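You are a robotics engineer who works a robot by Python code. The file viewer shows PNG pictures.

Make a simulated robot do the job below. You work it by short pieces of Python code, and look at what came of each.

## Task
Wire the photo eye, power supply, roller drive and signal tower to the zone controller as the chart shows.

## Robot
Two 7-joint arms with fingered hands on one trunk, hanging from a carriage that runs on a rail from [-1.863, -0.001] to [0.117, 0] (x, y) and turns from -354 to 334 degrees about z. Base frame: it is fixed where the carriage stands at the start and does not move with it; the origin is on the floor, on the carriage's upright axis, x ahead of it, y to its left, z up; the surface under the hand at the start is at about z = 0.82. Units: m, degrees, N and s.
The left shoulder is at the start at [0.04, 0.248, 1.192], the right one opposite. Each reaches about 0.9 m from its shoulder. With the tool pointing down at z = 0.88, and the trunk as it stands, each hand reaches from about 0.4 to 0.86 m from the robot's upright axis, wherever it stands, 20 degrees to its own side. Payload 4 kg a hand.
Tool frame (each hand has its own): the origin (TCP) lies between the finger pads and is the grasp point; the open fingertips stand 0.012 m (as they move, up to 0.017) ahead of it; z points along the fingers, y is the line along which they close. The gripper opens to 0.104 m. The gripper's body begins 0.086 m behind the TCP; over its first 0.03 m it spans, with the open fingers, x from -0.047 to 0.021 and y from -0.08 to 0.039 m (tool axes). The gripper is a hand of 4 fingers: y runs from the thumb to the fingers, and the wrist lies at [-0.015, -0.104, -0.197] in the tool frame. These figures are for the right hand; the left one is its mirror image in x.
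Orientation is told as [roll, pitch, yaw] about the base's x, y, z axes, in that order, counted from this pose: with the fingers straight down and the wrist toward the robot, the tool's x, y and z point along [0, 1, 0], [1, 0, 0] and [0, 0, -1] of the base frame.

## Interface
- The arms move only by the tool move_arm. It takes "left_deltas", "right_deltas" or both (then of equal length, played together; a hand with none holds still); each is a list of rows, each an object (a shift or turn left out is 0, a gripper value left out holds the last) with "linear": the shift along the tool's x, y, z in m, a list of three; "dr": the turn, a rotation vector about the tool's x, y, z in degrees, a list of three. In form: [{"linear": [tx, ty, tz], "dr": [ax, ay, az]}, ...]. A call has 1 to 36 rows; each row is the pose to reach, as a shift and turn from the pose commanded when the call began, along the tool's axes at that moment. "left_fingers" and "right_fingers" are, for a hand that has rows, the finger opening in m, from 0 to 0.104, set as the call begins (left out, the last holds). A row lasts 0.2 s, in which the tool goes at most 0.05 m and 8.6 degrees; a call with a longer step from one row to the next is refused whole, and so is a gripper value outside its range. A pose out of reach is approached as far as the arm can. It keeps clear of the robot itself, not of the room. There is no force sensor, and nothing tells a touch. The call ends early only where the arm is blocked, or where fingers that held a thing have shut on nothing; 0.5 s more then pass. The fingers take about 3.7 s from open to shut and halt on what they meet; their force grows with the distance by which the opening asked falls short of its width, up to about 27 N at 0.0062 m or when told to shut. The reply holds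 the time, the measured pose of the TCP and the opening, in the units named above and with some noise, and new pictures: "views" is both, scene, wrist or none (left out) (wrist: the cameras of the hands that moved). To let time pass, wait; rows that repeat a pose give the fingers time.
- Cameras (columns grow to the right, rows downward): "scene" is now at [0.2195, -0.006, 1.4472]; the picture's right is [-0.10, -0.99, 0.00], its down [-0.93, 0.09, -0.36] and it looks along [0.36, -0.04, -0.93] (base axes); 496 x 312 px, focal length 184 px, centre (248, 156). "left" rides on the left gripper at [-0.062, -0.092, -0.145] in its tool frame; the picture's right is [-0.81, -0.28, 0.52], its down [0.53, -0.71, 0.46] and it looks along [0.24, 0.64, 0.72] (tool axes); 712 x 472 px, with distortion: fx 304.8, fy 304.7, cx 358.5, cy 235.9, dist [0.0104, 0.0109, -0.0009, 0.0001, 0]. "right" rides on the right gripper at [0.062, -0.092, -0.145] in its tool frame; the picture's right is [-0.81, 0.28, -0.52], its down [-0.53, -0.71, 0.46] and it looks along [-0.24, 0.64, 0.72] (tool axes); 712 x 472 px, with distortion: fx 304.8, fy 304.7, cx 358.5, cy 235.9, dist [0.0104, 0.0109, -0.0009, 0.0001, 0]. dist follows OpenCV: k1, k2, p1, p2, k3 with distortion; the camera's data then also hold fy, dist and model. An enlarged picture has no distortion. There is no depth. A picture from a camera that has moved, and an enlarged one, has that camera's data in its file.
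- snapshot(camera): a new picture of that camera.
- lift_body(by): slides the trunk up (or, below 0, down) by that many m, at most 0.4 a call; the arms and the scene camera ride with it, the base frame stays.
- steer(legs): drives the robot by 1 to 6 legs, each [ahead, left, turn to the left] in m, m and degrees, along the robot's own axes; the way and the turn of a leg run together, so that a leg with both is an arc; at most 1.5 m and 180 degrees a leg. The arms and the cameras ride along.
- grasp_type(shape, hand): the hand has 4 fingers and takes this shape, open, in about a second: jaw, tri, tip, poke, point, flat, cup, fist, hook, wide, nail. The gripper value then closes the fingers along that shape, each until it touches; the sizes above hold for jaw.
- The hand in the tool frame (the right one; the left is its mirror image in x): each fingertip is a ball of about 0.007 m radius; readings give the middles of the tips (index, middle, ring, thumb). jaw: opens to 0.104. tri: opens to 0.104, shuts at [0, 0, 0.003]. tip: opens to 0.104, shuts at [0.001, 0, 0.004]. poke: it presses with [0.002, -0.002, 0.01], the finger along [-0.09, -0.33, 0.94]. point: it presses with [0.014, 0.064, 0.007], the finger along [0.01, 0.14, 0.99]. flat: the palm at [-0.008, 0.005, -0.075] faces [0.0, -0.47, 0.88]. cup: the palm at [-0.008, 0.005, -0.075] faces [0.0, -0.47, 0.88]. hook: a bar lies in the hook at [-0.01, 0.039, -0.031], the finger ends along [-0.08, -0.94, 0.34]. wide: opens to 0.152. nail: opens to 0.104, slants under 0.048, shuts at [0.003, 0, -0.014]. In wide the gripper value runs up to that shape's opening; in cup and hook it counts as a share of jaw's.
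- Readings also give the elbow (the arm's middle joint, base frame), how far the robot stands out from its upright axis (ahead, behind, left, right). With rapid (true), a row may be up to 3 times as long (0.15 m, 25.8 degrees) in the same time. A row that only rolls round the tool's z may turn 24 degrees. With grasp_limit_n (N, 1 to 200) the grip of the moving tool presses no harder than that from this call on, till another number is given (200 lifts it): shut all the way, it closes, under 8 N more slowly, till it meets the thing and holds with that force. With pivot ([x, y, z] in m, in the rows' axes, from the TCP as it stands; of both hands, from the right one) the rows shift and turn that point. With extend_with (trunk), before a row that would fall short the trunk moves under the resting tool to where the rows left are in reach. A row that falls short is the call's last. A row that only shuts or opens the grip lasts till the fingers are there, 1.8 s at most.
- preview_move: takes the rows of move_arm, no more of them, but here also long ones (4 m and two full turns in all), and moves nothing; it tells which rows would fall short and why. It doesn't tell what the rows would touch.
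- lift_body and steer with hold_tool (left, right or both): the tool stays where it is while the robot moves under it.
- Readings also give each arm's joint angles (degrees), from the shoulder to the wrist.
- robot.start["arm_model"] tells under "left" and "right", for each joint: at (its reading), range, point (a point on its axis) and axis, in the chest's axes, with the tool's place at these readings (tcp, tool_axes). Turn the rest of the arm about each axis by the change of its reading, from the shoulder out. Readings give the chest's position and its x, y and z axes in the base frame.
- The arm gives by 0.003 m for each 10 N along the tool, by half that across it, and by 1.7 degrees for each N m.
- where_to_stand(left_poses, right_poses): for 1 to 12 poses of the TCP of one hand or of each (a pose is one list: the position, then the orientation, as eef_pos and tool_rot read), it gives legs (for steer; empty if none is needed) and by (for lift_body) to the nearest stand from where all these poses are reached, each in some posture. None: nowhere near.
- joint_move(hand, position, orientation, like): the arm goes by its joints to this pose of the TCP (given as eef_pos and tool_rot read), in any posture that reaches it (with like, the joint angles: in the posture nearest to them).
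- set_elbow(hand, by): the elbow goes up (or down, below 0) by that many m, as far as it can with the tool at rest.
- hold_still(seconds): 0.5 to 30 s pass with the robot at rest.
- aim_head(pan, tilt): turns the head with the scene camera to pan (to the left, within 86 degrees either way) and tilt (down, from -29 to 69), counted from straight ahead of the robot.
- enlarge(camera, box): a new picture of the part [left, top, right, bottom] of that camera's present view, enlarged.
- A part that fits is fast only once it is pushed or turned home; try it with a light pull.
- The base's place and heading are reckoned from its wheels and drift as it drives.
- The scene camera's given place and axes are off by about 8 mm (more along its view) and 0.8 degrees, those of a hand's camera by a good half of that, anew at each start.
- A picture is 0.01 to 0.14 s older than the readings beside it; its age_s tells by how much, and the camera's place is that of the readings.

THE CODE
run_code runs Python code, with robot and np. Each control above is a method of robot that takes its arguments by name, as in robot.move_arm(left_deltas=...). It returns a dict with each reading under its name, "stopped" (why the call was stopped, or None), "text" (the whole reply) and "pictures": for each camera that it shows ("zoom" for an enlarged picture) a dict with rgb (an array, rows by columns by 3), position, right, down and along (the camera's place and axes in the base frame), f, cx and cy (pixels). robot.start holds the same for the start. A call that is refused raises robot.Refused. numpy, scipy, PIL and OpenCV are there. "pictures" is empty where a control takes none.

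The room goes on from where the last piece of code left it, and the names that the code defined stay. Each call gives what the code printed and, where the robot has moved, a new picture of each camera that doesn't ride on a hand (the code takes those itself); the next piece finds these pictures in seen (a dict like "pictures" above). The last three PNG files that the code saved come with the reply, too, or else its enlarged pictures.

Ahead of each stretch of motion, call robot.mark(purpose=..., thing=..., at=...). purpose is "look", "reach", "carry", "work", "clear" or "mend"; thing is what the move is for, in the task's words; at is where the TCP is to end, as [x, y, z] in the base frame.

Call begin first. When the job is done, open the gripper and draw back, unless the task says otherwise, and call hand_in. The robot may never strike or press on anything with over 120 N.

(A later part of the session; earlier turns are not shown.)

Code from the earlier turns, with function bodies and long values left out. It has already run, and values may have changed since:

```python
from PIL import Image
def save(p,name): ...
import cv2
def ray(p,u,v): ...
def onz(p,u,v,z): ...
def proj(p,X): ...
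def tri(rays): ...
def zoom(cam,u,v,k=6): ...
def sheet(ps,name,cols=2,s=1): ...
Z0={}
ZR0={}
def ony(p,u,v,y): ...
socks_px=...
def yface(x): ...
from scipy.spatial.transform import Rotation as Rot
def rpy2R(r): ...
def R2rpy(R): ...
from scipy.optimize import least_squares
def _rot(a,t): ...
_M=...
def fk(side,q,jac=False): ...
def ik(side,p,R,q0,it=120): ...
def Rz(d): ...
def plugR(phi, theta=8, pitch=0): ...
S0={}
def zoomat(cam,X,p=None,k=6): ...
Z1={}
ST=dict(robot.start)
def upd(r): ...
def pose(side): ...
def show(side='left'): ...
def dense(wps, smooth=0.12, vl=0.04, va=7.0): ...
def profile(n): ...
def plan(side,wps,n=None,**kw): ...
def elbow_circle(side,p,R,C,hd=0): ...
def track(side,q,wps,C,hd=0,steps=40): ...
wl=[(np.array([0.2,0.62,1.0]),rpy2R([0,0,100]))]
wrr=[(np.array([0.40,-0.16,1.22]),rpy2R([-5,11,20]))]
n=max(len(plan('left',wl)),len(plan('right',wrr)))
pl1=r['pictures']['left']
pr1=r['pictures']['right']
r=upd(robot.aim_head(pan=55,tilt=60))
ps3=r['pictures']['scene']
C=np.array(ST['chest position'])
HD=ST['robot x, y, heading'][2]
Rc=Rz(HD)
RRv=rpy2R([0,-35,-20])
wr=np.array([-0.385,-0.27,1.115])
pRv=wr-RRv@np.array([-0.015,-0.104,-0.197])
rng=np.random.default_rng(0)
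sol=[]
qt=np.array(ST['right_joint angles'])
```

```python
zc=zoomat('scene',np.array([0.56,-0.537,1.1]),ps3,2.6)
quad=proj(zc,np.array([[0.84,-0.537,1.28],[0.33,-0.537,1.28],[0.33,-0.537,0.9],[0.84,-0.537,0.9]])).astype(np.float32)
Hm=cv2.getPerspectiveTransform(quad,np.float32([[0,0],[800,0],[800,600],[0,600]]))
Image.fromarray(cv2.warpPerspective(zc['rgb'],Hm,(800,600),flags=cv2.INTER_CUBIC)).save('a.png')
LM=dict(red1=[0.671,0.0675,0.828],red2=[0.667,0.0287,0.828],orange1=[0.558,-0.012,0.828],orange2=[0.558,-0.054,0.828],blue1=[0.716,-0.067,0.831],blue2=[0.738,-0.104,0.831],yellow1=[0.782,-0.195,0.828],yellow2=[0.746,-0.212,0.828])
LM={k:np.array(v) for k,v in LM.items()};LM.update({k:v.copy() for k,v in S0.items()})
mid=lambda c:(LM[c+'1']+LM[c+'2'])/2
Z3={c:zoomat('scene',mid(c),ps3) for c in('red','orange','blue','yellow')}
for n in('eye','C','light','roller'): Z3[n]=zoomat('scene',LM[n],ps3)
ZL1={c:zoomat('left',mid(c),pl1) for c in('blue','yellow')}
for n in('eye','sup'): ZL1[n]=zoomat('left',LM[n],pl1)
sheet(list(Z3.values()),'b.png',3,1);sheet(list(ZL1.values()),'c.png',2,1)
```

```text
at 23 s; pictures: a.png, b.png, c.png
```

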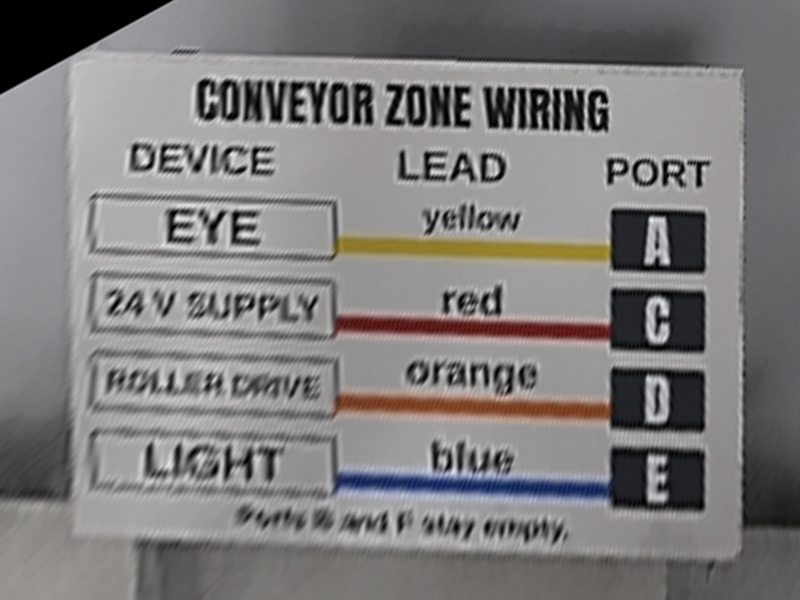

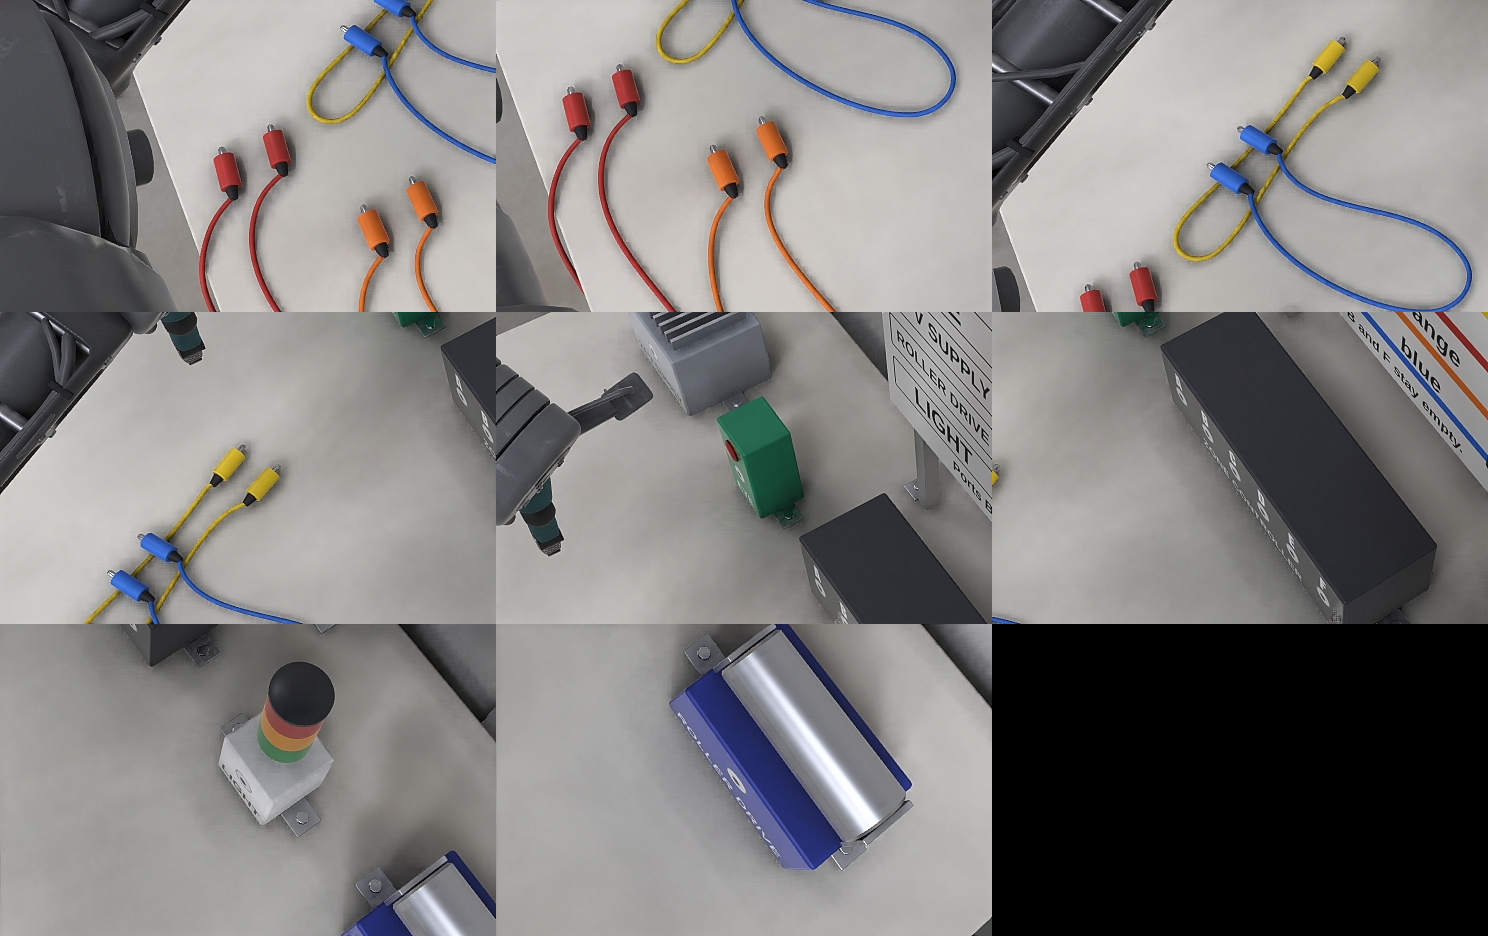

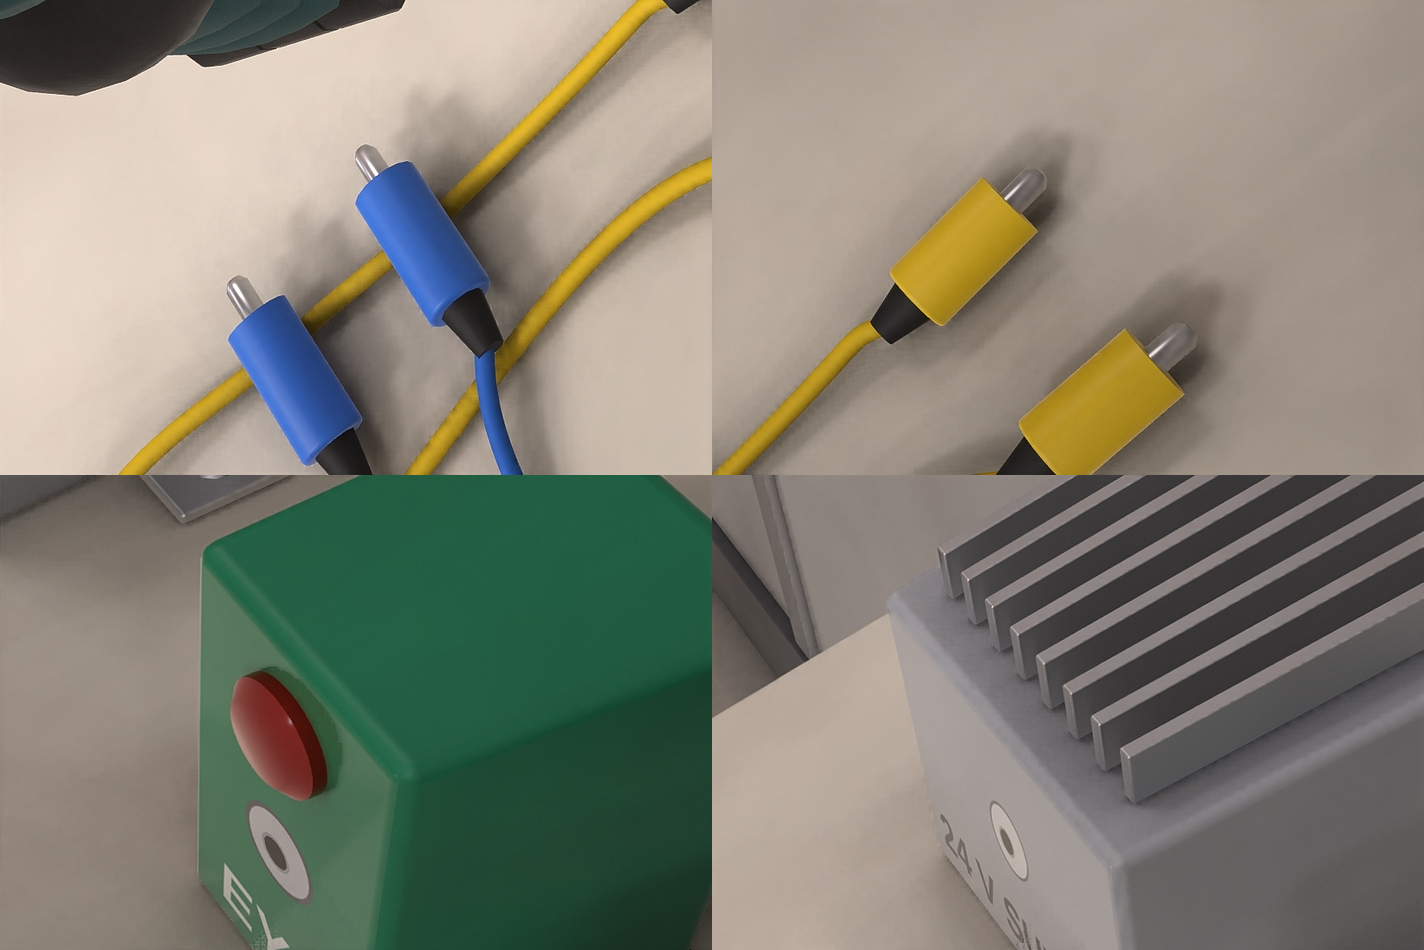

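```python
for qv in (np.array([-39,59,5,103,-40,55,69.]),np.array([-32,35,18,103,114,-73,-96.])):
    print(qv)
    for f in np.linspace(0,1,8):
        pp,RR,P=fk('right',qt+(qv-qt)*f);print(Rc@pp+C,'fing',Rc@(pp+RR@[0,0.07,0])+C,'elb',Rc@P[3]+C,'wr',Rc@P[5]+C)
HUE=dict(red=(174,6),orange=(7,17),yellow=(19,32),blue=(100,122))
def cmask(p,c):
    hsv=cv2.cvtColor(np.ascontiguousarray(p['rgb']).astype(np.uint8),cv2.COLOR_RGB2HSV);h,s,v=cv2.split(hsv);a,b=HUE[c]
    m=((h>=a)&(h<=b)) if a<b else ((h>=a)|(h<=b))
    return (m&(s>(90 if c=='blue' else 110))&(v>55)).astype(np.uint8)
def bodies(p,c,X):
    m=cmask(p,c);d=(np.array(X)-p['position'])@p['along'];px=p['f']/d*0.001
    k=max(3,int(px*6.5))|1
    m=cv2.morphologyEx(m,cv2.MORPH_CLOSE,np.ones((3,3),np.uint8))
    o=cv2.morphologyEx(m,cv2.MORPH_OPEN,cv2.getStructuringElement(cv2.MORPH_ELLIPSE,(k,k)))
    out=[];n,lab=cv2.connectedComponents(o)
    for i in range(1,n):
        k2=max(3,int(px*3.5))|1
        mm=cv2.dilate((lab==i).astype(np.uint8),np.ones((k2,k2),np.uint8))&m
        ys,xs=np.nonzero(mm)
        if xs.min()==0 or ys.min()==0 or xs.max()==m.shape[1]-1 or ys.max()==m.shape[0]-1: continue
        hull=cv2.convexHull(np.c_[xs,ys].astype(np.int32));M=cv2.moments(hull)
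        if M['m00']<100*px*px: continue
        out.append((np.array([M['m10']/M['m00']+0.5,M['m01']/M['m00']+0.5]),hull[:,0]+0.5,mm))
    return out
OBS=[]
def addobs(cam,pid,ep,p,name,uv,sig=1.0): OBS.append(dict(cam=cam,pid=pid,ep=ep,p={k:v for k,v in p.items() if k!='rgb'},name=name,uv=np.array(uv,float),sig=sig))
def addpair(cam,pid,ep,p,c):
    b=bodies(p,c,mid(c))
    if len(b)!=2: print('skip',pid,c,len(b),[x[0] for x in b]);return
    pr=proj(p,np.array([LM[c+'1'],LM[c+'2']]))
    if (b[1][0]-b[0][0])@(pr[1]-pr[0])<0:b=b[::-1]
    for i in(0,1):addobs(cam,pid,ep,p,c+str(i+1),b[i][0])
for c in HUE:
    addpair('scene','s0',0,Z0[c],c);addpair('right','r0',0,ZR0[c],c);addpair('scene','s3',1,Z3[c],c)
for c in('blue','yellow'): addpair('scene','s1',0,Z1[c],c)
ZL1['blue']=zoom('left',381,397);ZL1['yellow']=zoom('left',458,343)
for c in('blue','yellow'): addpair('left','l1',1,ZL1[c],c)
for k,(n,u,v) in socks_px.items(): addobs('scene','s0',0,Z0[n],k,(u+.5,v+.5))
for k,(n,u,v) in dict(sup=('sup',250.5,171),eye=('sup',467,228),A=('AF',593.5-496,124),B=('AF',653.5-496,140.5),C=('AF',715.5-496,157),D=('AF',779-496,174),E=('AF',843.5-496,191),F=('AF',910-496,209),light=('LR',1087-992,123),roller=('LR',1409-992,209.5)).items(): addobs('scene','s1',0,Z1[n],k,(u,v))
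addobs('left','l1',1,ZL1['eye'],'eye',(277,852-475),2);addobs('left','l1',1,ZL1['sup'],'sup',(1008-712,841-475),2)
addobs('scene','s3',1,Z3['roller'],'roller',(736-496,781-624),1.5);addobs('scene','s3',1,Z3['light'],'light',(243,781-624),1.5)
print(len(OBS),ZL1['eye']['rgb'].shape)
```

```text
[-39.  59.   5. 103. -40.  55.  69.]
[-0.0442 -0.404   1.2801] fing [-0.0199 -0.4683  1.267 ] elb [-0.3499 -0.192   1.638 ] wr [-0.0645 -0.3417  1.494 ]
[-0.0558 -0.4889  1.304 ] fing [-0.0291 -0.5528  1.314 ] elb [-0.3936 -0.1728  1.5947] wr [-0.1276 -0.3764  1.4835]
[-0.0926 -0.5433  1.3203] fing [-0.0657 -0.6012  1.3491] elb [-0.4274 -0.1475  1.546 ] wr [-0.1958 -0.3979  1.4553]
[-0.1391 -0.5627  1.312 ] fing [-0.1104 -0.6116  1.353 ] elb [-0.4501 -0.1169  1.4939] wr [-0.2625 -0.4038  1.4096]
[-0.1801 -0.5484  1.271 ] fing [-0.1467 -0.5884  1.3178] elb [-0.4606 -0.082   1.4405] wr [-0.3209 -0.3928  1.3483]
[-0.2054 -0.5029  1.1991] fing [-0.1651 -0.5355  1.2462] elb [-0.4586 -0.0443  1.388 ] wr [-0.3643 -0.3652  1.2752]
[-0.2109 -0.4273  1.1067] fing [-0.1631 -0.4536  1.1505] elb [-0.444  -0.0052  1.3385] wr [-0.3877 -0.3229  1.1953]
[-0.1967 -0.3226  1.0108] fing [-0.1424 -0.3426  1.0503] elb [-0.4175  0.0335  1.2938] wr [-0.3874 -0.2691  1.1146]
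[-32.  35.  18. 103. 114. -73. -96.]
[-0.0442 -0.404   1.2801] fing [-0.0199 -0.4683  1.267 ] elb [-0.3499 -0.192   1.638 ] wr [-0.0645 -0.3417  1.494 ]
[-0.1047 -0.4282  1.2837] fing [-0.075  -0.49    1.2695] elb [-0.4046 -0.1619  1.5843] wr [-0.1361 -0.3743  1.4985]
[-0.1659 -0.4355  1.2669] fing [-0.1292 -0.4934  1.2528] elb [-0.4422 -0.1253  1.5208] wr [-0.2148 -0.3923  1.4809]
[-0.2175 -0.4273  1.2312] fing [-0.1727 -0.48    1.2204] elb [-0.4601 -0.0844  1.4515] wr [-0.291  -0.394   1.4398]
[-0.2508 -0.4073  1.1807] fing [-0.1984 -0.4535  1.1777] elb [-0.4573 -0.0419  1.3809] wr [-0.3546 -0.3795  1.3769]
[-0.2597 -0.3799  1.122 ] fing [-0.2022 -0.4186  1.1315] elb [-0.4339 -0.0006  1.3135] wr [-0.3962 -0.3511  1.2968]
[-0.2414 -0.3507  1.0634] fing [-0.1833 -0.3809  1.0884] elb [-0.3913  0.0368  1.2535] wr [-0.4089 -0.3126  1.2067]
[-0.1972 -0.325   1.014 ] fing [-0.1436 -0.3454  1.0542] elb [-0.3323  0.0678  1.2049] wr [-0.3885 -0.269   1.1155]
skip s1 blue 3 [array([274.4922, 124.9714]), array([244.3955, 215.7244]), array([322.9259, 224.496 ])]
54 (475, 712, 3)
at 23 s; pictures: 081_zoom.png, 082_zoom.png
```

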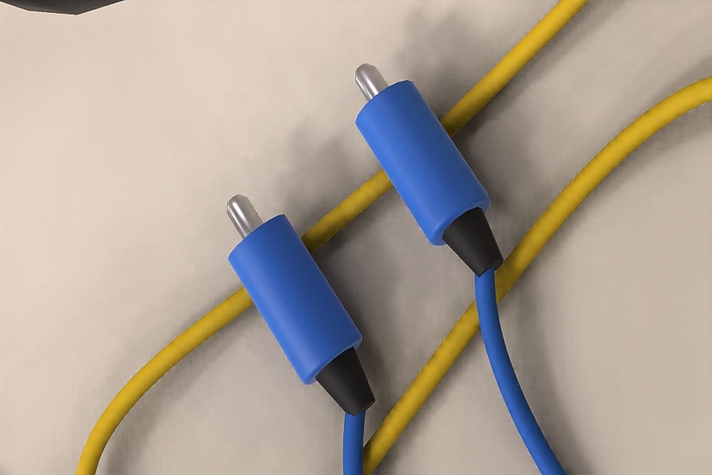

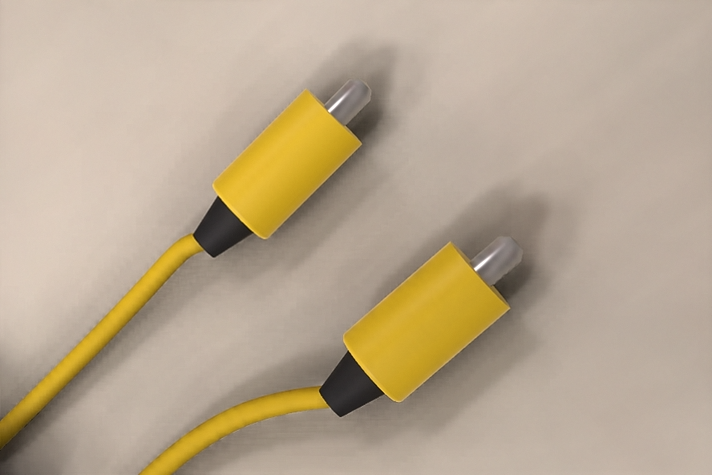

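```python
robot.mark(purpose='look',thing='sockets',at=pRv.round(3).tolist())
r=upd(robot.joint_move(hand='right',position=pRv.round(4).tolist(),orientation=[0,-35,-20],like=[-32,35,18,103,114,-73,-96]));show('right');show('left')
pr2=robot.snapshot(camera='right')['pictures']['right'];save(pr2,'r.png')
ZR2={c:zoomat('right',mid(c),pr2) for c in('red','orange','blue','yellow')}
for n in('A','light','roller'): ZR2[n]=zoomat('right',LM[n],pr2)
sheet([ZR2[k] for k in('orange','A','light','roller')],'b.png',2,1)
```

```text
t 27.7 right [-0.192, -0.3244, 1.0129] [-0.1, -35.1, -20.0] gap 0.1038 q [-31.3, 33.7, 18.1, 103.1, 112.4, -74.4, -95.8] elbow [-0.3267, 0.0678, 1.2] chest [0.1115, -0.001, 1.4419]
t 27.7 left [0.734, -0.1932, 1.0607] [0.0, 0.3, 10.8] gap 0.0294 q [-36.9, 21.6, 43.8, 125.9, 3.8, -96.7, 74.8] elbow [0.4943, 0.12, 1.1946] chest [0.1115, -0.001, 1.4419]
at 28 s; pictures: scene, r.png, b.png
```

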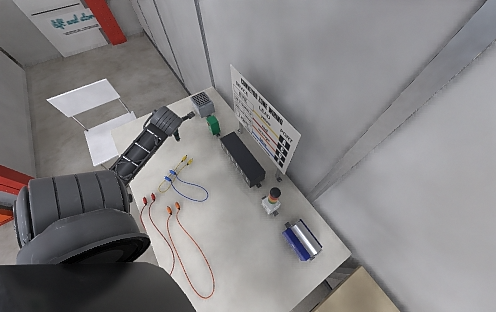

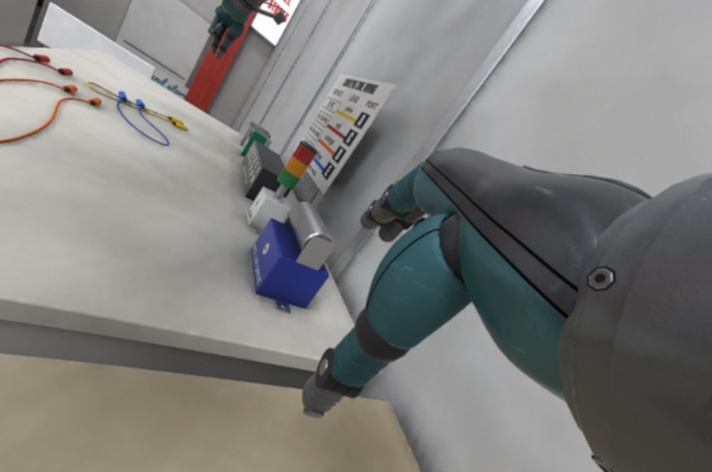

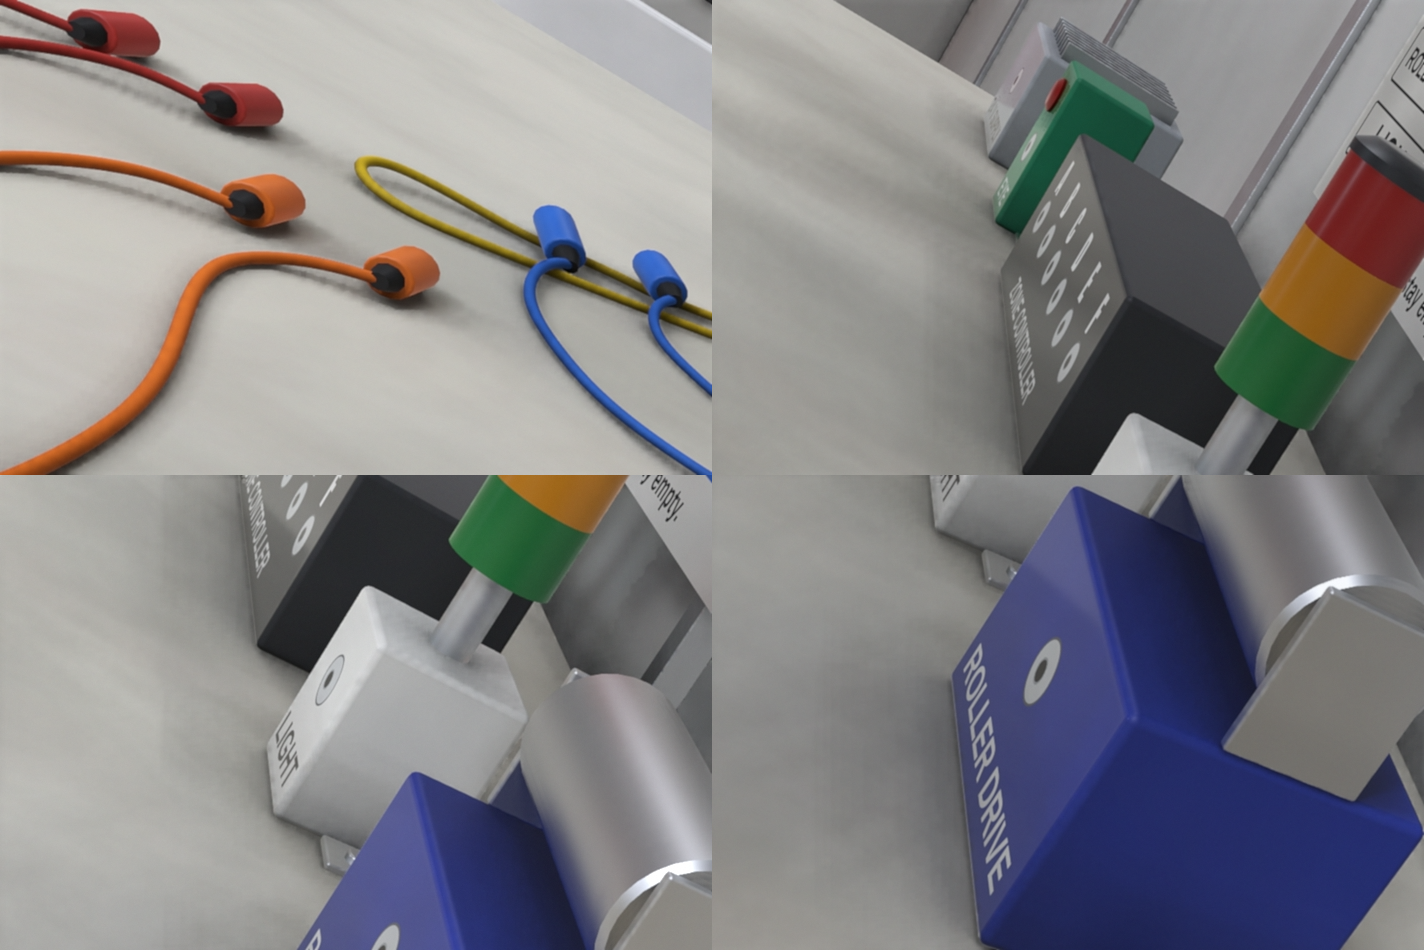

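```python
for c in('red','orange','blue'): addpair('right','r2',1,ZR2[c],c)
for k,(n,u,v) in dict(sup=('A',1018-712,77),eye=('A',1028.5-712,150),A=('A',1042.5-712,215),B=('A',1046.5-712,239),C=('A',1051-712,265),D=('A',1056-712,295),E=('A',1061.5-712,327),F=('A',1068-712,363),light=('light',331,680.5-475),roller=('roller',1043-712,671.5-475)).items(): addobs('right','r2',1,ZR2[n],k,(u,v))
CAL={c:np.zeros(6) for c in('scene','left','right')};PN={};EP={}
def corr(p,cam,pn=None,ep=None):
    c=CAL[cam]+(0 if pn is None else pn);B=np.array([p['right'],p['down'],p['along']]).T
    U,_,Vt=np.linalg.svd(B);B=U@Vt
    o=np.array(p['position'])+B@c[:3];B=B@Rot.from_rotvec(c[3:]).as_matrix()
    if ep is not None:
        R=Rz(ep[2]);o=R@o+[ep[0],ep[1],0];B=R@B
    q=dict(p);q.update(position=o,right=B[:,0],down=B[:,1],along=B[:,2]);return q
SOCK=['sup','eye','A','B','C','D','E','F','light','roller'];FLAT=['red1','red2','orange1','orange2','yellow1','yellow2']
def bundle(verbose=True):
    names=sorted({o['name'] for o in OBS});pids=sorted({o['pid'] for o in OBS});cams=list(CAL)
    x0=np.r_[np.concatenate([CAL[c] for c in cams]),EP.get(0,np.zeros(3)),np.concatenate([PN.get(p,np.zeros(6)) for p in pids]),np.concatenate([LM[n] for n in names])]
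    def unpack(x):
        for i,c in enumerate(cams):CAL[c]=x[6*i:6*i+6].copy()
        EP[0]=x[18:21].copy()
        for i,p in enumerate(pids):PN[p]=x[21+6*i:27+6*i].copy()
        for i,n in enumerate(names):LM[n]=x[21+6*len(pids)+3*i:24+6*len(pids)+3*i].copy()
    def res(x):
        unpack(x);r=[];cache={}
        for o in OBS:
            if o['pid'] not in cache: cache[o['pid']]=corr(o['p'],o['cam'],PN[o['pid']],EP[0] if o['ep']==0 else None)
            q=dict(o['p']);q.update({k:cache[o['pid']][k] for k in('position','right','down','along')})
            r.append((proj(q,LM[o['name']])[0]-o['uv'])/o['sig'])
        for c in cams:
            s=1 if c=='scene' else 0.6
            r.append(CAL[c]/(s*np.r_[0.005,0.005,0.008,[np.radians(0.5)]*3]))
        r.append(EP[0]/[0.005,0.005,1.0])
        for p in pids:r.append(PN[p]/np.r_[[0.0006]*3,[np.radians(0.08)]*3])
        z=np.array([LM[n][2] for n in SOCK]);r.append((z-z.mean())/0.0004)
        z=np.array([LM[n][2] for n in FLAT]);r.append((z-z.mean())/0.0005)
        S=np.array([LM[n] for n in SOCK]);r.append((S[:,1]-np.polyval(np.polyfit(S[:,0],S[:,1],1),S[:,0]))/0.0005)
        r.append(np.diff(S[2:8,0],2)/0.0001)
        return np.concatenate(r)
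    s=least_squares(res,x0,x_scale=1e-3,loss='soft_l1',f_scale=2,max_nfev=25);rr=res(s.x)
    cov=np.sqrt(np.diag(np.linalg.pinv(s.jac.T@s.jac)))
    if verbose:
        print('cost',s.cost)
        for i,c in enumerate(cams):print(c,CAL[c][:3]*1e3,np.degrees(CAL[c][3:]),'+-',cov[6*i:6*i+3]*1e3)
        print('ep0',EP[0])
        for i,n in enumerate(names):print(n,LM[n],np.round(cov[21+6*len(pids)+3*i:24+6*len(pids)+3*i]*1e3,1))
        for i,o in enumerate(OBS):
            if np.abs(rr[2*i:2*i+2]).max()>2.5:print('big',o['pid'],o['name'],rr[2*i:2*i+2])
bundle()
```

```text
cost 84.81977281238335
scene [ 0.844  -0.8063  8.52  ] [-0.2354 -0.226  -0.0926] +- [1.5923 2.3244 2.7977]
left [  1.3305 -13.0821  -9.0552] [0.2214 0.1211 0.5251] +- [2.5226 3.7427 2.851 ]
right [ 5.1029  2.6105 -4.5598] [-0.4547  0.1823  0.3797] +- [1.9312 2.1983 2.0941]
ep0 [ 0.0068 -0.0039  0.0004]
A [ 0.7012 -0.397   0.8612] [3.6 3.  2.5]
B [ 0.6546 -0.3963  0.8612] [3.5 2.9 2.5]
C [ 0.6079 -0.3956  0.8613] [3.3 2.8 2.5]
D [ 0.5613 -0.395   0.8611] [3.1 2.7 2.5]
E [ 0.5147 -0.3944  0.8611] [3.  2.6 2.5]
F [ 0.468  -0.3939  0.8609] [2.9 2.6 2.5]
blue1 [ 0.7149 -0.0699  0.8292] [3.7 2.7 2.6]
blue2 [ 0.734  -0.1048  0.8305] [3.7 2.7 2.6]
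eye [ 0.8586 -0.3994  0.8608] [4.2 3.4 2.5]
light [ 0.3116 -0.392   0.8611] [2.4 2.3 2.5]
orange1 [ 0.5598 -0.0161  0.8266] [3.1 2.5 2.5]
orange2 [ 0.5591 -0.0569  0.8268] [3.1 2.4 2.5]
red1 [0.6701 0.0634 0.8254] [3.6 2.8 2.6]
red2 [0.6656 0.0234 0.8265] [3.5 2.7 2.5]
roller [ 0.1204 -0.3896  0.8609] [2.  2.1 2.5]
sup [ 1.0533 -0.4015  0.861 ] [5.2 3.8 2.5]
yellow1 [ 0.7783 -0.1906  0.8264] [3.9 2.8 2.5]
yellow2 [ 0.7422 -0.2075  0.8265] [3.8 2.8 2.5]
big r2 red1 [-0.1076 -2.8948]
big r2 blue1 [5.0405 2.3172]
big r2 blue2 [6.0432 1.2891]
big r2 eye [ 0.5611 -4.44  ]
at 28 s; pictures: none, as the robot has not moved
```

```python
OBS=[o for o in OBS if not(o['pid']=='r2' and o['name'] in('blue1','blue2','eye'))]
bundle(False);print(CAL['left'])
def axis(az,el): az,el=np.radians([az,el]);return np.array([np.cos(az)*np.cos(el),np.sin(az)*np.cos(el),np.sin(el)])
def ringpts(c,a,r,n=48):
    u=np.cross(a,[0.01,0,1]);u/=np.linalg.norm(u);v=np.cross(a,u);t=np.linspace(0,2*np.pi,n,endpoint=False)
    return c+r*(np.outer(np.cos(t),u)+np.outer(np.sin(t),v))
def bodypts(c,a,rb,Lb): return np.vstack([ringpts(c+a*Lb/2,a,rb),ringpts(c-a*(Lb/2-0.001),a,rb),ringpts(c-a*Lb/2,a,rb-0.001)])
ANG=np.linspace(0,2*np.pi,72,endpoint=False);ND=np.c_[np.cos(ANG),np.sin(ANG)]
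def view(p,cam,pid,ep=1): return corr(p,cam,PN.get(pid),EP[0] if ep==0 else None)
def fitplug(views,c,X0,az0,dims=None):
    data=[]
    for v in views:
        b=bodies(v,c,X0);pr=proj(v,X0)[0]
        if not b: continue
        b=min(b,key=lambda x:np.linalg.norm(x[0]-pr));data.append((v,(b[1]@ND.T).max(0)))
    def res(x):
        rb,Lb=dims if dims else x[5:7];P=bodypts(x[:3],axis(x[3],x[4]),rb,Lb);r=[]
        for i,(v,s) in enumerate(data):
            off=x[7+2*i:9+2*i];r.append(((proj(v,P)+off)@ND.T).max(0)-s);r.append(off*1.0)
        r.append((x[5:7]-[0.0075,0.03])*10);return np.concatenate(r)
    s=least_squares(res,np.r_[X0,az0,0,0.0075,0.03,np.zeros(2*len(data))],x_scale=np.r_[[1e-3]*3,1,1,1e-3,1e-3,np.ones(2*len(data))],loss='soft_l1')
    return s.x[:7],np.sqrt(np.mean(s.fun**2))
PL={}
for c,az in dict(red=-7,orange=-3,blue=20,yellow=-65).items():
    vs=[view(Z0[c],'scene','s0',0),view(ZR0[c],'right','r0',0),view(Z3[c],'scene','s3')]
    if c in ZL1: vs.append(view(ZL1[c],'left','l1'))
    else: vs.append(view(ZR2[c],'right','r2'))
    for i in'12':
        PL[c+i],e=fitplug(vs,c,LM[c+i],az);print(c+i,PL[c+i],round(e,2))
```

```text
[-0.0008 -0.0023 -0.0085 -0.0023 -0.0041  0.0111]
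red1 [ 0.6595  0.07    0.8271 -2.6038 -3.0273  0.0074  0.0264] 3.41
red2 [ 0.6544  0.0297  0.8289  0.8801 -7.2619  0.0071  0.0276] 2.56
orange1 [  0.5495  -0.0103   0.8299   6.2628 -10.2438   0.0075   0.028 ] 2.17
orange2 [  0.5492  -0.0506   0.8295   5.1703 -10.0878   0.0074   0.0282] 1.95
blue1 [ 0.7032 -0.0639  0.8316 25.5701  8.3938  0.0073  0.0275] 1.08
blue2 [ 0.7222 -0.0985  0.8331 26.1134 -0.9466  0.0072  0.0273] 1.52
yellow1 [  0.7663  -0.1823   0.8292 -62.3296  -0.519    0.0073   0.0279] 0.75
yellow2 [  0.7307  -0.1992   0.8296 -65.6852  -1.0455   0.0073   0.028 ] 0.79
at 28 s; pictures: none, as the robot has not moved
```

```python
def check(wps,side='left'):
    o=track(side,ST[side+'_joint angles'],list(wps),np.array(ST['chest position']),ST['robot x, y, heading'][2]);lo,hi=_M[side]['rg'].T
    mg=np.minimum(o[:,:7]-lo,hi-o[:,:7]).min(0)
    print('pred q',np.round(o[-1,:7]),'margins',np.round(mg),'elbow min',o[:,7:].min(0).round(2),'max',o[:,7:].max(0).round(2));return mg.min()
def go(wps,side='left',fingers=None,limit=None,**kw):
    rows=plan(side,wps,**kw);a={side+'_deltas':rows}
    if fingers is not None:a[side+'_fingers']=fingers
    if limit is not None:a['grasp_limit_n']=limit
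    r=upd(robot.move_arm(**a));show(side);return r
TH=8
def snap(cam): return robot.snapshot(camera=cam)['pictures'][cam]
w=[(np.array([0.722,-0.102,0.885]),plugR(26,TH,0))];check(w)
robot.mark(purpose='reach',thing='blue lead plug',at=[0.722,-0.102,0.836])
go(w,fingers=0.026)
pl2=snap('left');save(pl2,'l.png')
```

```text
pred q [  -3.    8.   58.   83.  -21. -114.  144.] margins [ 29.  31.  89.  18. 143.  -0.  28.] elbow min [ 0.43 -0.04  1.12] max [0.5  0.12 1.19]
t 31.7 left [0.7231, -0.102, 0.8853] [-8.0, 0.0, 115.9] gap 0.0264 q [-2.5, 7.3, 58.4, 82.8, -21.8, -114.2, 143.7] elbow [0.4273, -0.04, 1.1211] chest [0.1116, -0.0009, 1.4415]
at 32 s; pictures: scene, l.png
```

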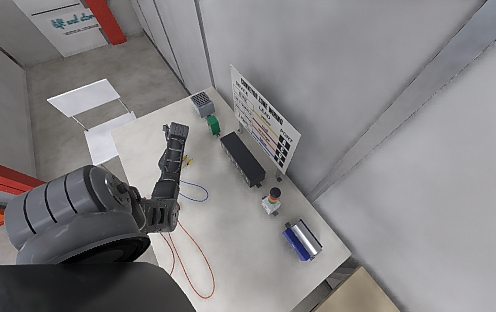

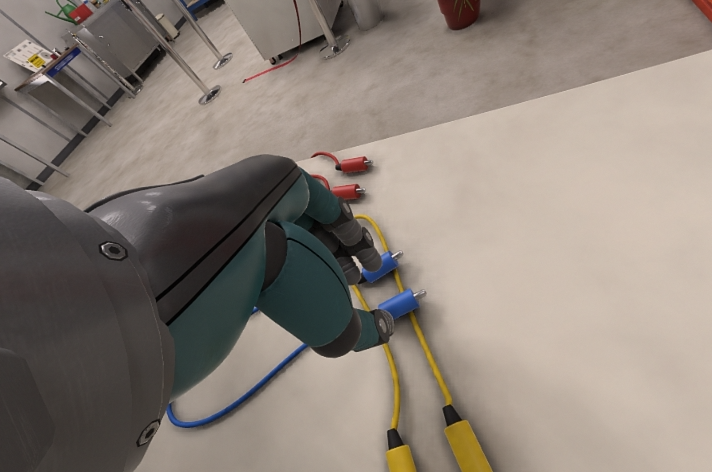

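```python
ZL2=dict(red=zoom('left',352,178),blue=zoom('left',398,283,5.5),yt=zoom('left',425,425),tips=zoom('left',370,290,4))
pr3=snap('right');ZR3=dict(blue=zoomat('right',LM['blue2']+[0,0.02,0.02],pr3))
sheet([ZL2['red'],ZL2['blue'],ZL2['yt'],ZR3['blue']],'a.png',2,1)
def overlay(p,pts=(),circles=(),lines=(),s=1):
    im=np.ascontiguousarray(p['rgb']).astype(np.uint8).copy()
    if s!=1: im=cv2.resize(im,None,fx=s,fy=s,interpolation=cv2.INTER_CUBIC)
    T=lambda X:((proj(p,X)*s-0.5)*16).round().astype(np.int32)
    for X in pts: cv2.circle(im,tuple(map(int,T(X)[0])),32,(0,255,0),-1,cv2.LINE_AA,4)
    for X,r in circles:
        d=X-p['position'];cv2.polylines(im,[T(ringpts(X,d/np.linalg.norm(d),r))],True,(255,0,255),1,cv2.LINE_AA,4)
    for L in lines: cv2.polylines(im,[T(L)],True,(0,255,0),1,cv2.LINE_AA,4)
    return im
def tipsW(side='left'):
    p,R=pose(side);return [p+R@np.array(t) for t in ST[side+'_fingertips']]
tw=tipsW();print(ST['left_fingertips'])
sheet([overlay(ZL2['tips'],circles=[(tw[i],0.007) for i in(0,1,3)]),overlay(view(ZR3['blue'],'right','r2'),circles=[(tw[i],0.007) for i in(0,1,3)],pts=[LM['blue1'],LM['blue2']])],'b.png',2,1)
```

```text
[[-0.0084, 0.0201, 0.0043], [0.0093, 0.02, 0.0042], [0.025, -0.0067, -0.0541], [-0.0001, -0.0212, 0.0023]]
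at 32 s; pictures: a.png, b.png
```

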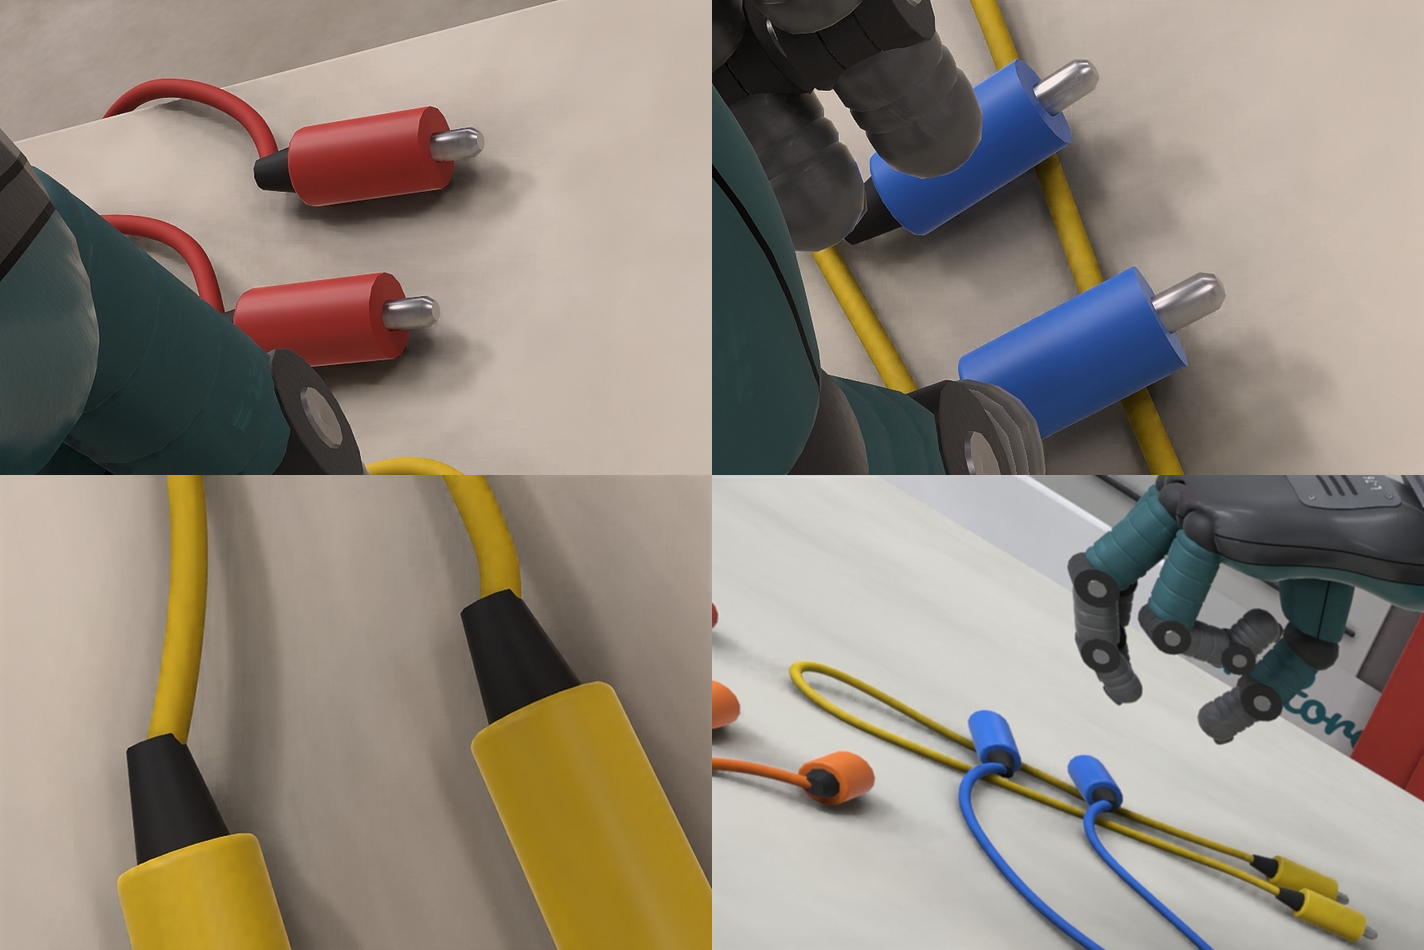

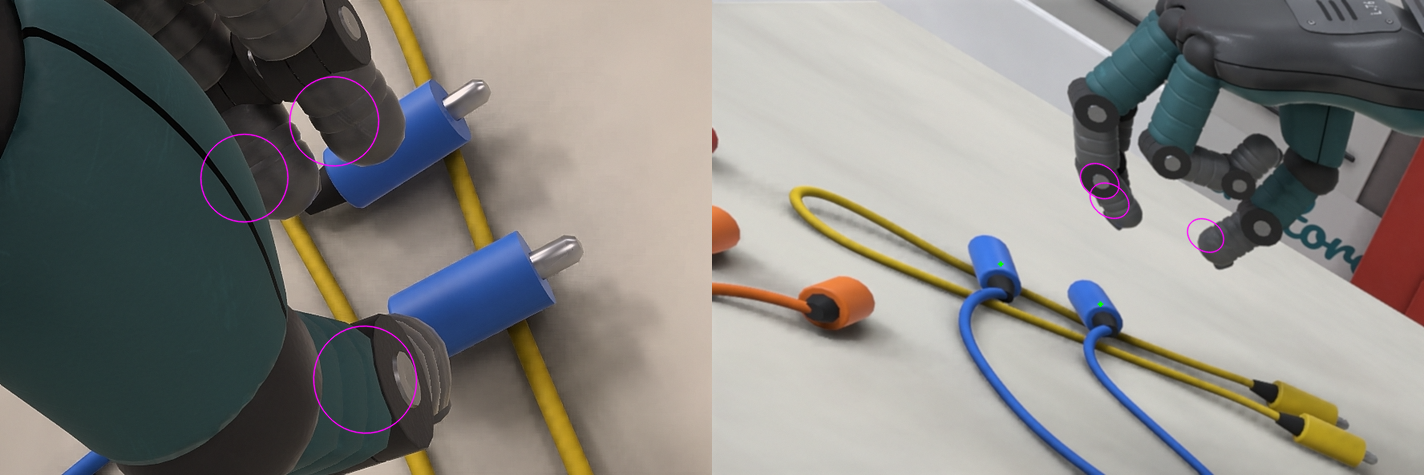

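```python
KN=[]
def addknown(cam,pid,p,X,uv,sig): KN.append(dict(cam=cam,pid=pid,p={k:v for k,v in p.items() if k!='rgb'},X=np.array(X),uv=np.array(uv,float),sig=sig))
addknown('left',None,ZL2['tips'],tw[0],(361,122),4);addknown('left',None,ZL2['tips'],tw[1],(277,176),4)
addknown('right','r3',ZR3['blue'],tw[1],(1124-712,209),2.5);addknown('right','r3',ZR3['blue'],tw[3],(1217-712,248),2.5)
for n in('red1','red2','blue1','blue2'): LM[n+'p']=LM[n]+0.022*axis(PL[n][3],0)
for n in('yellow1','yellow2','blue1','blue2'): LM[n+'t']=LM[n]-0.024*axis(PL[n][3],0)
for a in [('left','l2',1,ZL2['red'],'red1p',(470,142),2),('left','l2',1,ZL2['red'],'red2p',(425,312),2),('left','l2',1,ZL2['blue'],'blue1p',(369,77),2),('left','l2',1,ZL2['blue'],'blue2p',(493,293),2),
 ('left','l1',1,ZL1['blue'],'blue2p',(368,76),2),('left','l1',1,ZL1['blue'],'blue1p',(239,207),2),('left','l1',1,ZL1['yellow'],'yellow1t',(204,246),2),('left','l1',1,ZL1['yellow'],'yellow2t',(329,403),2),
 ('left','l2',1,ZL2['yt'],'yellow2t',(156,270),3),('left','l2',1,ZL2['yt'],'yellow1t',(489,128),3),
 ('scene','s0',0,Z0['red'],'red1p',(326/1.5,192/1.5)),('scene','s0',0,Z0['red'],'red2p',(416/1.5,192/1.5)),('scene','s0',0,Z0['blue'],'blue1p',(315/1.5,218/1.5)),('scene','s0',0,Z0['blue'],'blue2p',(387/1.5,180/1.5)),
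 ('right','r0',0,ZR0['red'],'red1p',(360,155)),('right','r0',0,ZR0['red'],'red2p',(498,254)),('right','r0',0,ZR0['blue'],'blue1p',(292,158)),('right','r0',0,ZR0['blue'],'blue2p',(438,198)),
 ('scene','s1',0,Z1['blue'],'blue2p',(232,132)),('scene','s1',0,Z1['blue'],'blue1p',(196,223)),('scene','s3',1,Z3['blue'],'blue2p',(250,129)),('scene','s3',1,Z3['blue'],'blue1p',(219,167)),
 ('left','l1',1,ZL1['blue'],'blue2t',(490,266),2),('left','l1',1,ZL1['blue'],'blue1t',(363,406),2),('scene','s1',0,Z1['blue'],'blue2t',(333,115)),('scene','s1',0,Z1['blue'],'blue1t',(308,207)),
 ('right','r0',0,ZR0['blue'],'blue1t',(268,285),1.5),('right','r0',0,ZR0['blue'],'blue2t',(423,310),1.5),('scene','s0',0,Z0['blue'],'blue1t',(362/1.5,294/1.5)),('scene','s0',0,Z0['blue'],'blue2t',(438/1.5,246/1.5)),
 ('right','r3',1,ZR3['blue'],'yellow1t',(1257-712,862-475),1.5),('right','r3',1,ZR3['blue'],'yellow2t',(1283-712,894-475),1.5)]: addobs(*a)
b=bodies(ZL2['red'],'red',mid('red'));print([x[0] for x in b])
addobs('left','l2',1,ZL2['red'],'red1',min(b,key=lambda x:np.linalg.norm(x[0]-[370,156]))[0],2)
bundle()
for n in('blue1','blue2'):
    d=LM[n+'p']-LM[n+'t'];print(n,np.linalg.norm(d),np.degrees(np.arctan2(d[1],d[0])),np.degrees(np.arcsin(d[2]/np.linalg.norm(d))))
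```

```text
[array([370.6106, 158.1274]), array([326.9898, 320.1108])]
cost 60.01480234322369
scene [-1.8986 -1.2203  9.0888] [-0.6919 -0.522  -0.4698] +- [1.3179 1.8843 2.1775]
left [-3.3095 -0.7916 -6.2808] [-0.1174 -0.5847  0.5827] +- [1.9461 1.3894 1.8253]
right [ 2.4492 -0.5512 -5.6702] [-0.1634 -0.364   0.1747] +- [1.6546 1.8812 1.8881]
ep0 [ 0.0022 -0.0004 -0.0241]
A [ 0.691  -0.3801  0.8653] [1.2 1.  2.1]
B [ 0.6451 -0.3799  0.8653] [1.1 1.  2.1]
C [ 0.5993 -0.3797  0.8654] [1.1 1.  2.1]
D [ 0.5534 -0.3797  0.8652] [1.  0.9 2.1]
E [ 0.5076 -0.3796  0.8652] [1.  0.9 2.1]
F [ 0.4617 -0.3797  0.8649] [1.  0.9 2.1]
blue1 [ 0.7046 -0.0581  0.8318] [0.9 0.9 2.2]
blue1p [ 0.7234 -0.049   0.8336] [0.9 0.9 2.1]
blue1t [ 0.684  -0.0683  0.827 ] [0.9 0.9 2.2]
blue2 [ 0.7237 -0.0927  0.833 ] [0.9 0.9 2.2]
blue2p [ 0.7425 -0.0835  0.8321] [0.9 0.9 2.1]
blue2t [ 0.7027 -0.1033  0.8315] [0.9 0.9 2.2]
eye [ 0.8455 -0.3805  0.8653] [1.2 1.1 2.1]
light [ 0.3073 -0.3795  0.8651] [1.  1.  2.1]
orange1 [ 0.5504 -0.005   0.8295] [0.9 0.9 2.1]
orange2 [ 0.55   -0.0456  0.8298] [0.8 0.8 2.1]
red1 [0.6597 0.0753 0.828 ] [0.9 1.  2.1]
red1p [0.6802 0.0733 0.8279] [0.9 1.  2.1]
red2 [0.6553 0.0352 0.8292] [0.9 0.9 2.1]
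red2p [0.6764 0.0339 0.8279] [0.9 0.9 2.1]
roller [ 0.118  -0.3791  0.8652] [1.1 1.1 2.1]
sup [ 1.0348 -0.3807  0.8654] [2.  1.4 2.1]
yellow1 [ 0.7677 -0.177   0.8291] [0.9 0.8 2.1]
yellow1t [ 0.7574 -0.1552  0.8274] [0.9 0.8 2.3]
yellow2 [ 0.7324 -0.194   0.8291] [0.9 0.8 2.1]
yellow2t [ 0.7233 -0.1716  0.8278] [0.9 0.8 2.3]
big r0 blue2 [0.0263 2.6584]
big r2 red1 [ 0.2093 -2.556 ]
big s1 blue2t [-2.7532 -0.9812]
big s1 blue1t [-2.5428 -0.888 ]
blue1 0.044339632062736306 26.125704275378556 8.612796377602386
blue2 0.044448694393441686 26.508281707037504 0.6976570505445283
at 32 s; pictures: none, as the robot has not moved
```

```python
from scipy.sparse import lil_matrix
def bundle(verbose=True):
    names=sorted({o['name'] for o in OBS});pids=sorted({o['pid'] for o in OBS}|{k['pid'] for k in KN if k['pid']});cams=list(CAL)
    x0=np.r_[np.concatenate([CAL[c] for c in cams]),EP.get(0,np.zeros(3)),np.concatenate([PN.get(p,np.zeros(6)) for p in pids]),np.concatenate([LM[n] for n in names])]
    def unpack(x):
        for i,c in enumerate(cams):CAL[c]=x[6*i:6*i+6].copy()
        EP[0]=x[18:21].copy()
        for i,p in enumerate(pids):PN[p]=x[21+6*i:27+6*i].copy()
        for i,n in enumerate(names):LM[n]=x[21+6*len(pids)+3*i:24+6*len(pids)+3*i].copy()
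    def res(x):
        unpack(x);r=[];cache={}
        for o in OBS:
            if o['pid'] not in cache: cache[o['pid']]=corr(o['p'],o['cam'],PN[o['pid']],EP[0] if o['ep']==0 else None)
            c=cache[o['pid']];p=o['p'];d=LM[o['name']]-c['position'];z=p['f']/(d@c['along'])
            r.append(np.array([p['cx']+z*(d@c['right'])-o['uv'][0],p['cy']+z*(d@c['down'])-o['uv'][1]])/o['sig'])
        for o in KN: r.append((proj(corr(o['p'],o['cam'],PN.get(o['pid'])),o['X'])[0]-o['uv'])/o['sig'])
        for c in cams:
            s=1 if c=='scene' else 0.6
            r.append(CAL[c]/(s*np.r_[0.005,0.005,0.008,[np.radians(0.5)]*3]))
        r.append(EP[0]/[0.005,0.005,1.0])
        for p in pids:r.append(PN[p]/np.r_[[0.0006]*3,[np.radians(0.08)]*3])
        z=np.array([LM[n][2] for n in SOCK]);r.append((z-z.mean())/0.0004)
        z=np.array([LM[n][2] for n in FLAT]);r.append((z-z.mean())/0.0005)
        S=np.array([LM[n] for n in SOCK]);r.append((S[:,1]-np.polyval(np.polyfit(S[:,0],S[:,1],1),S[:,0]))/0.0005)
        r.append(np.diff(S[2:8,0],2)/0.0001)
        return np.concatenate(r)
    s=least_squares(res,x0,x_scale='jac',loss='soft_l1',f_scale=2,max_nfev=25);rr=res(s.x)
    cov=np.sqrt(np.diag(np.linalg.pinv(s.jac.T@s.jac)))
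    if verbose:
        print('cost',s.cost)
        for i,c in enumerate(cams):print(c,CAL[c][:3]*1e3,np.degrees(CAL[c][3:]),'+-',cov[6*i:6*i+3]*1e3)
        for i,n in enumerate(names):
            if verbose is True or n in verbose: print(n,LM[n],np.round(cov[21+6*len(pids)+3*i:24+6*len(pids)+3*i]*1e3,1))
        for i,o in enumerate(OBS+KN):
            if np.abs(rr[2*i:2*i+2]).max()>2.5 or 'X' in o:print('res',o['pid'],o.get('name'),rr[2*i:2*i+2])
bundle()
sheet([overlay(corr(ZL2['tips'],'left'),circles=[(tw[i],0.007) for i in(0,1,3)],lines=[ringpts(LM['blue2']+s*axis(26.3,0.5),axis(26.3,0.5),0.0073) for s in(-.014,.014)]),overlay(view(ZR3['blue'],'right','r3'),circles=[(tw[i],0.007) for i in(0,1,3)],pts=[LM['blue1'],LM['blue2']])],'b.png',2,1)
```

```text
cost 61.88203440906485
scene [-1.9085 -1.3803  8.951 ] [-0.6885 -0.5093 -0.4494] +- [1.2422 1.5697 1.5424]
left [-2.4511 -0.797  -6.6131] [-0.0784 -0.6405  0.6179] +- [0.9708 0.7245 1.1121]
right [ 2.5073 -0.564  -5.7558] [-0.1807 -0.3434  0.1873] +- [1.4603 1.4292 1.6149]
A [ 0.6912 -0.3805  0.8653] [1.2 0.8 1.4]
B [ 0.6453 -0.3803  0.8653] [1.1 0.8 1.4]
C [ 0.5995 -0.3801  0.8654] [1.  0.8 1.4]
D [ 0.5536 -0.3801  0.8652] [1.  0.8 1.4]
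E [ 0.5077 -0.38    0.8651] [1.  0.8 1.4]
F [ 0.4619 -0.3801  0.8649] [1.  0.8 1.4]
blue1 [ 0.7051 -0.0585  0.8317] [0.7 0.7 1.2]
blue1p [ 0.7238 -0.0493  0.8335] [0.7 0.7 1. ]
blue1t [ 0.6844 -0.0686  0.8269] [0.8 0.7 1.2]
blue2 [ 0.7241 -0.0931  0.833 ] [0.7 0.7 1.2]
blue2p [ 0.743  -0.0839  0.832 ] [0.7 0.6 1. ]
blue2t [ 0.7031 -0.1037  0.8315] [0.8 0.7 1.3]
eye [ 0.8457 -0.3811  0.8653] [1.2 0.9 1.4]
light [ 0.3074 -0.3798  0.8651] [1.  0.9 1.4]
orange1 [ 0.5507 -0.0052  0.8295] [0.8 0.7 1.1]
orange2 [ 0.5503 -0.0459  0.8297] [0.8 0.7 1.1]
red1 [0.6601 0.0749 0.828 ] [0.8 0.7 1.1]
red1p [0.6807 0.073  0.8278] [0.8 0.8 1.1]
red2 [0.6557 0.0349 0.8292] [0.8 0.7 1.1]
red2p [0.6769 0.0336 0.8278] [0.8 0.7 1.1]
roller [ 0.118  -0.3793  0.8651] [1.1 1.1 1.4]
sup [ 1.0352 -0.3814  0.8653] [2.  1.1 1.4]
yellow1 [ 0.7681 -0.1775  0.8291] [0.7 0.7 1.1]
yellow1t [ 0.7579 -0.1556  0.8273] [0.7 0.6 1. ]
yellow2 [ 0.7327 -0.1944  0.8291] [0.7 0.6 1.1]
yellow2t [ 0.7237 -0.1721  0.8276] [0.7 0.6 0.9]
res r0 blue2 [0.0276 2.6809]
res r2 red1 [ 0.2226 -2.5315]
res s1 blue2t [-2.7407 -0.9847]
res s1 blue1t [-2.5413 -0.8859]
res None None [ 0.5398 -0.347 ]
res None None [-0.0833  0.0599]
res r3 None [-0.0273  1.0708]
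res r3 None [ 0.8513 -0.7289]
at 32 s; pictures: b.png
```

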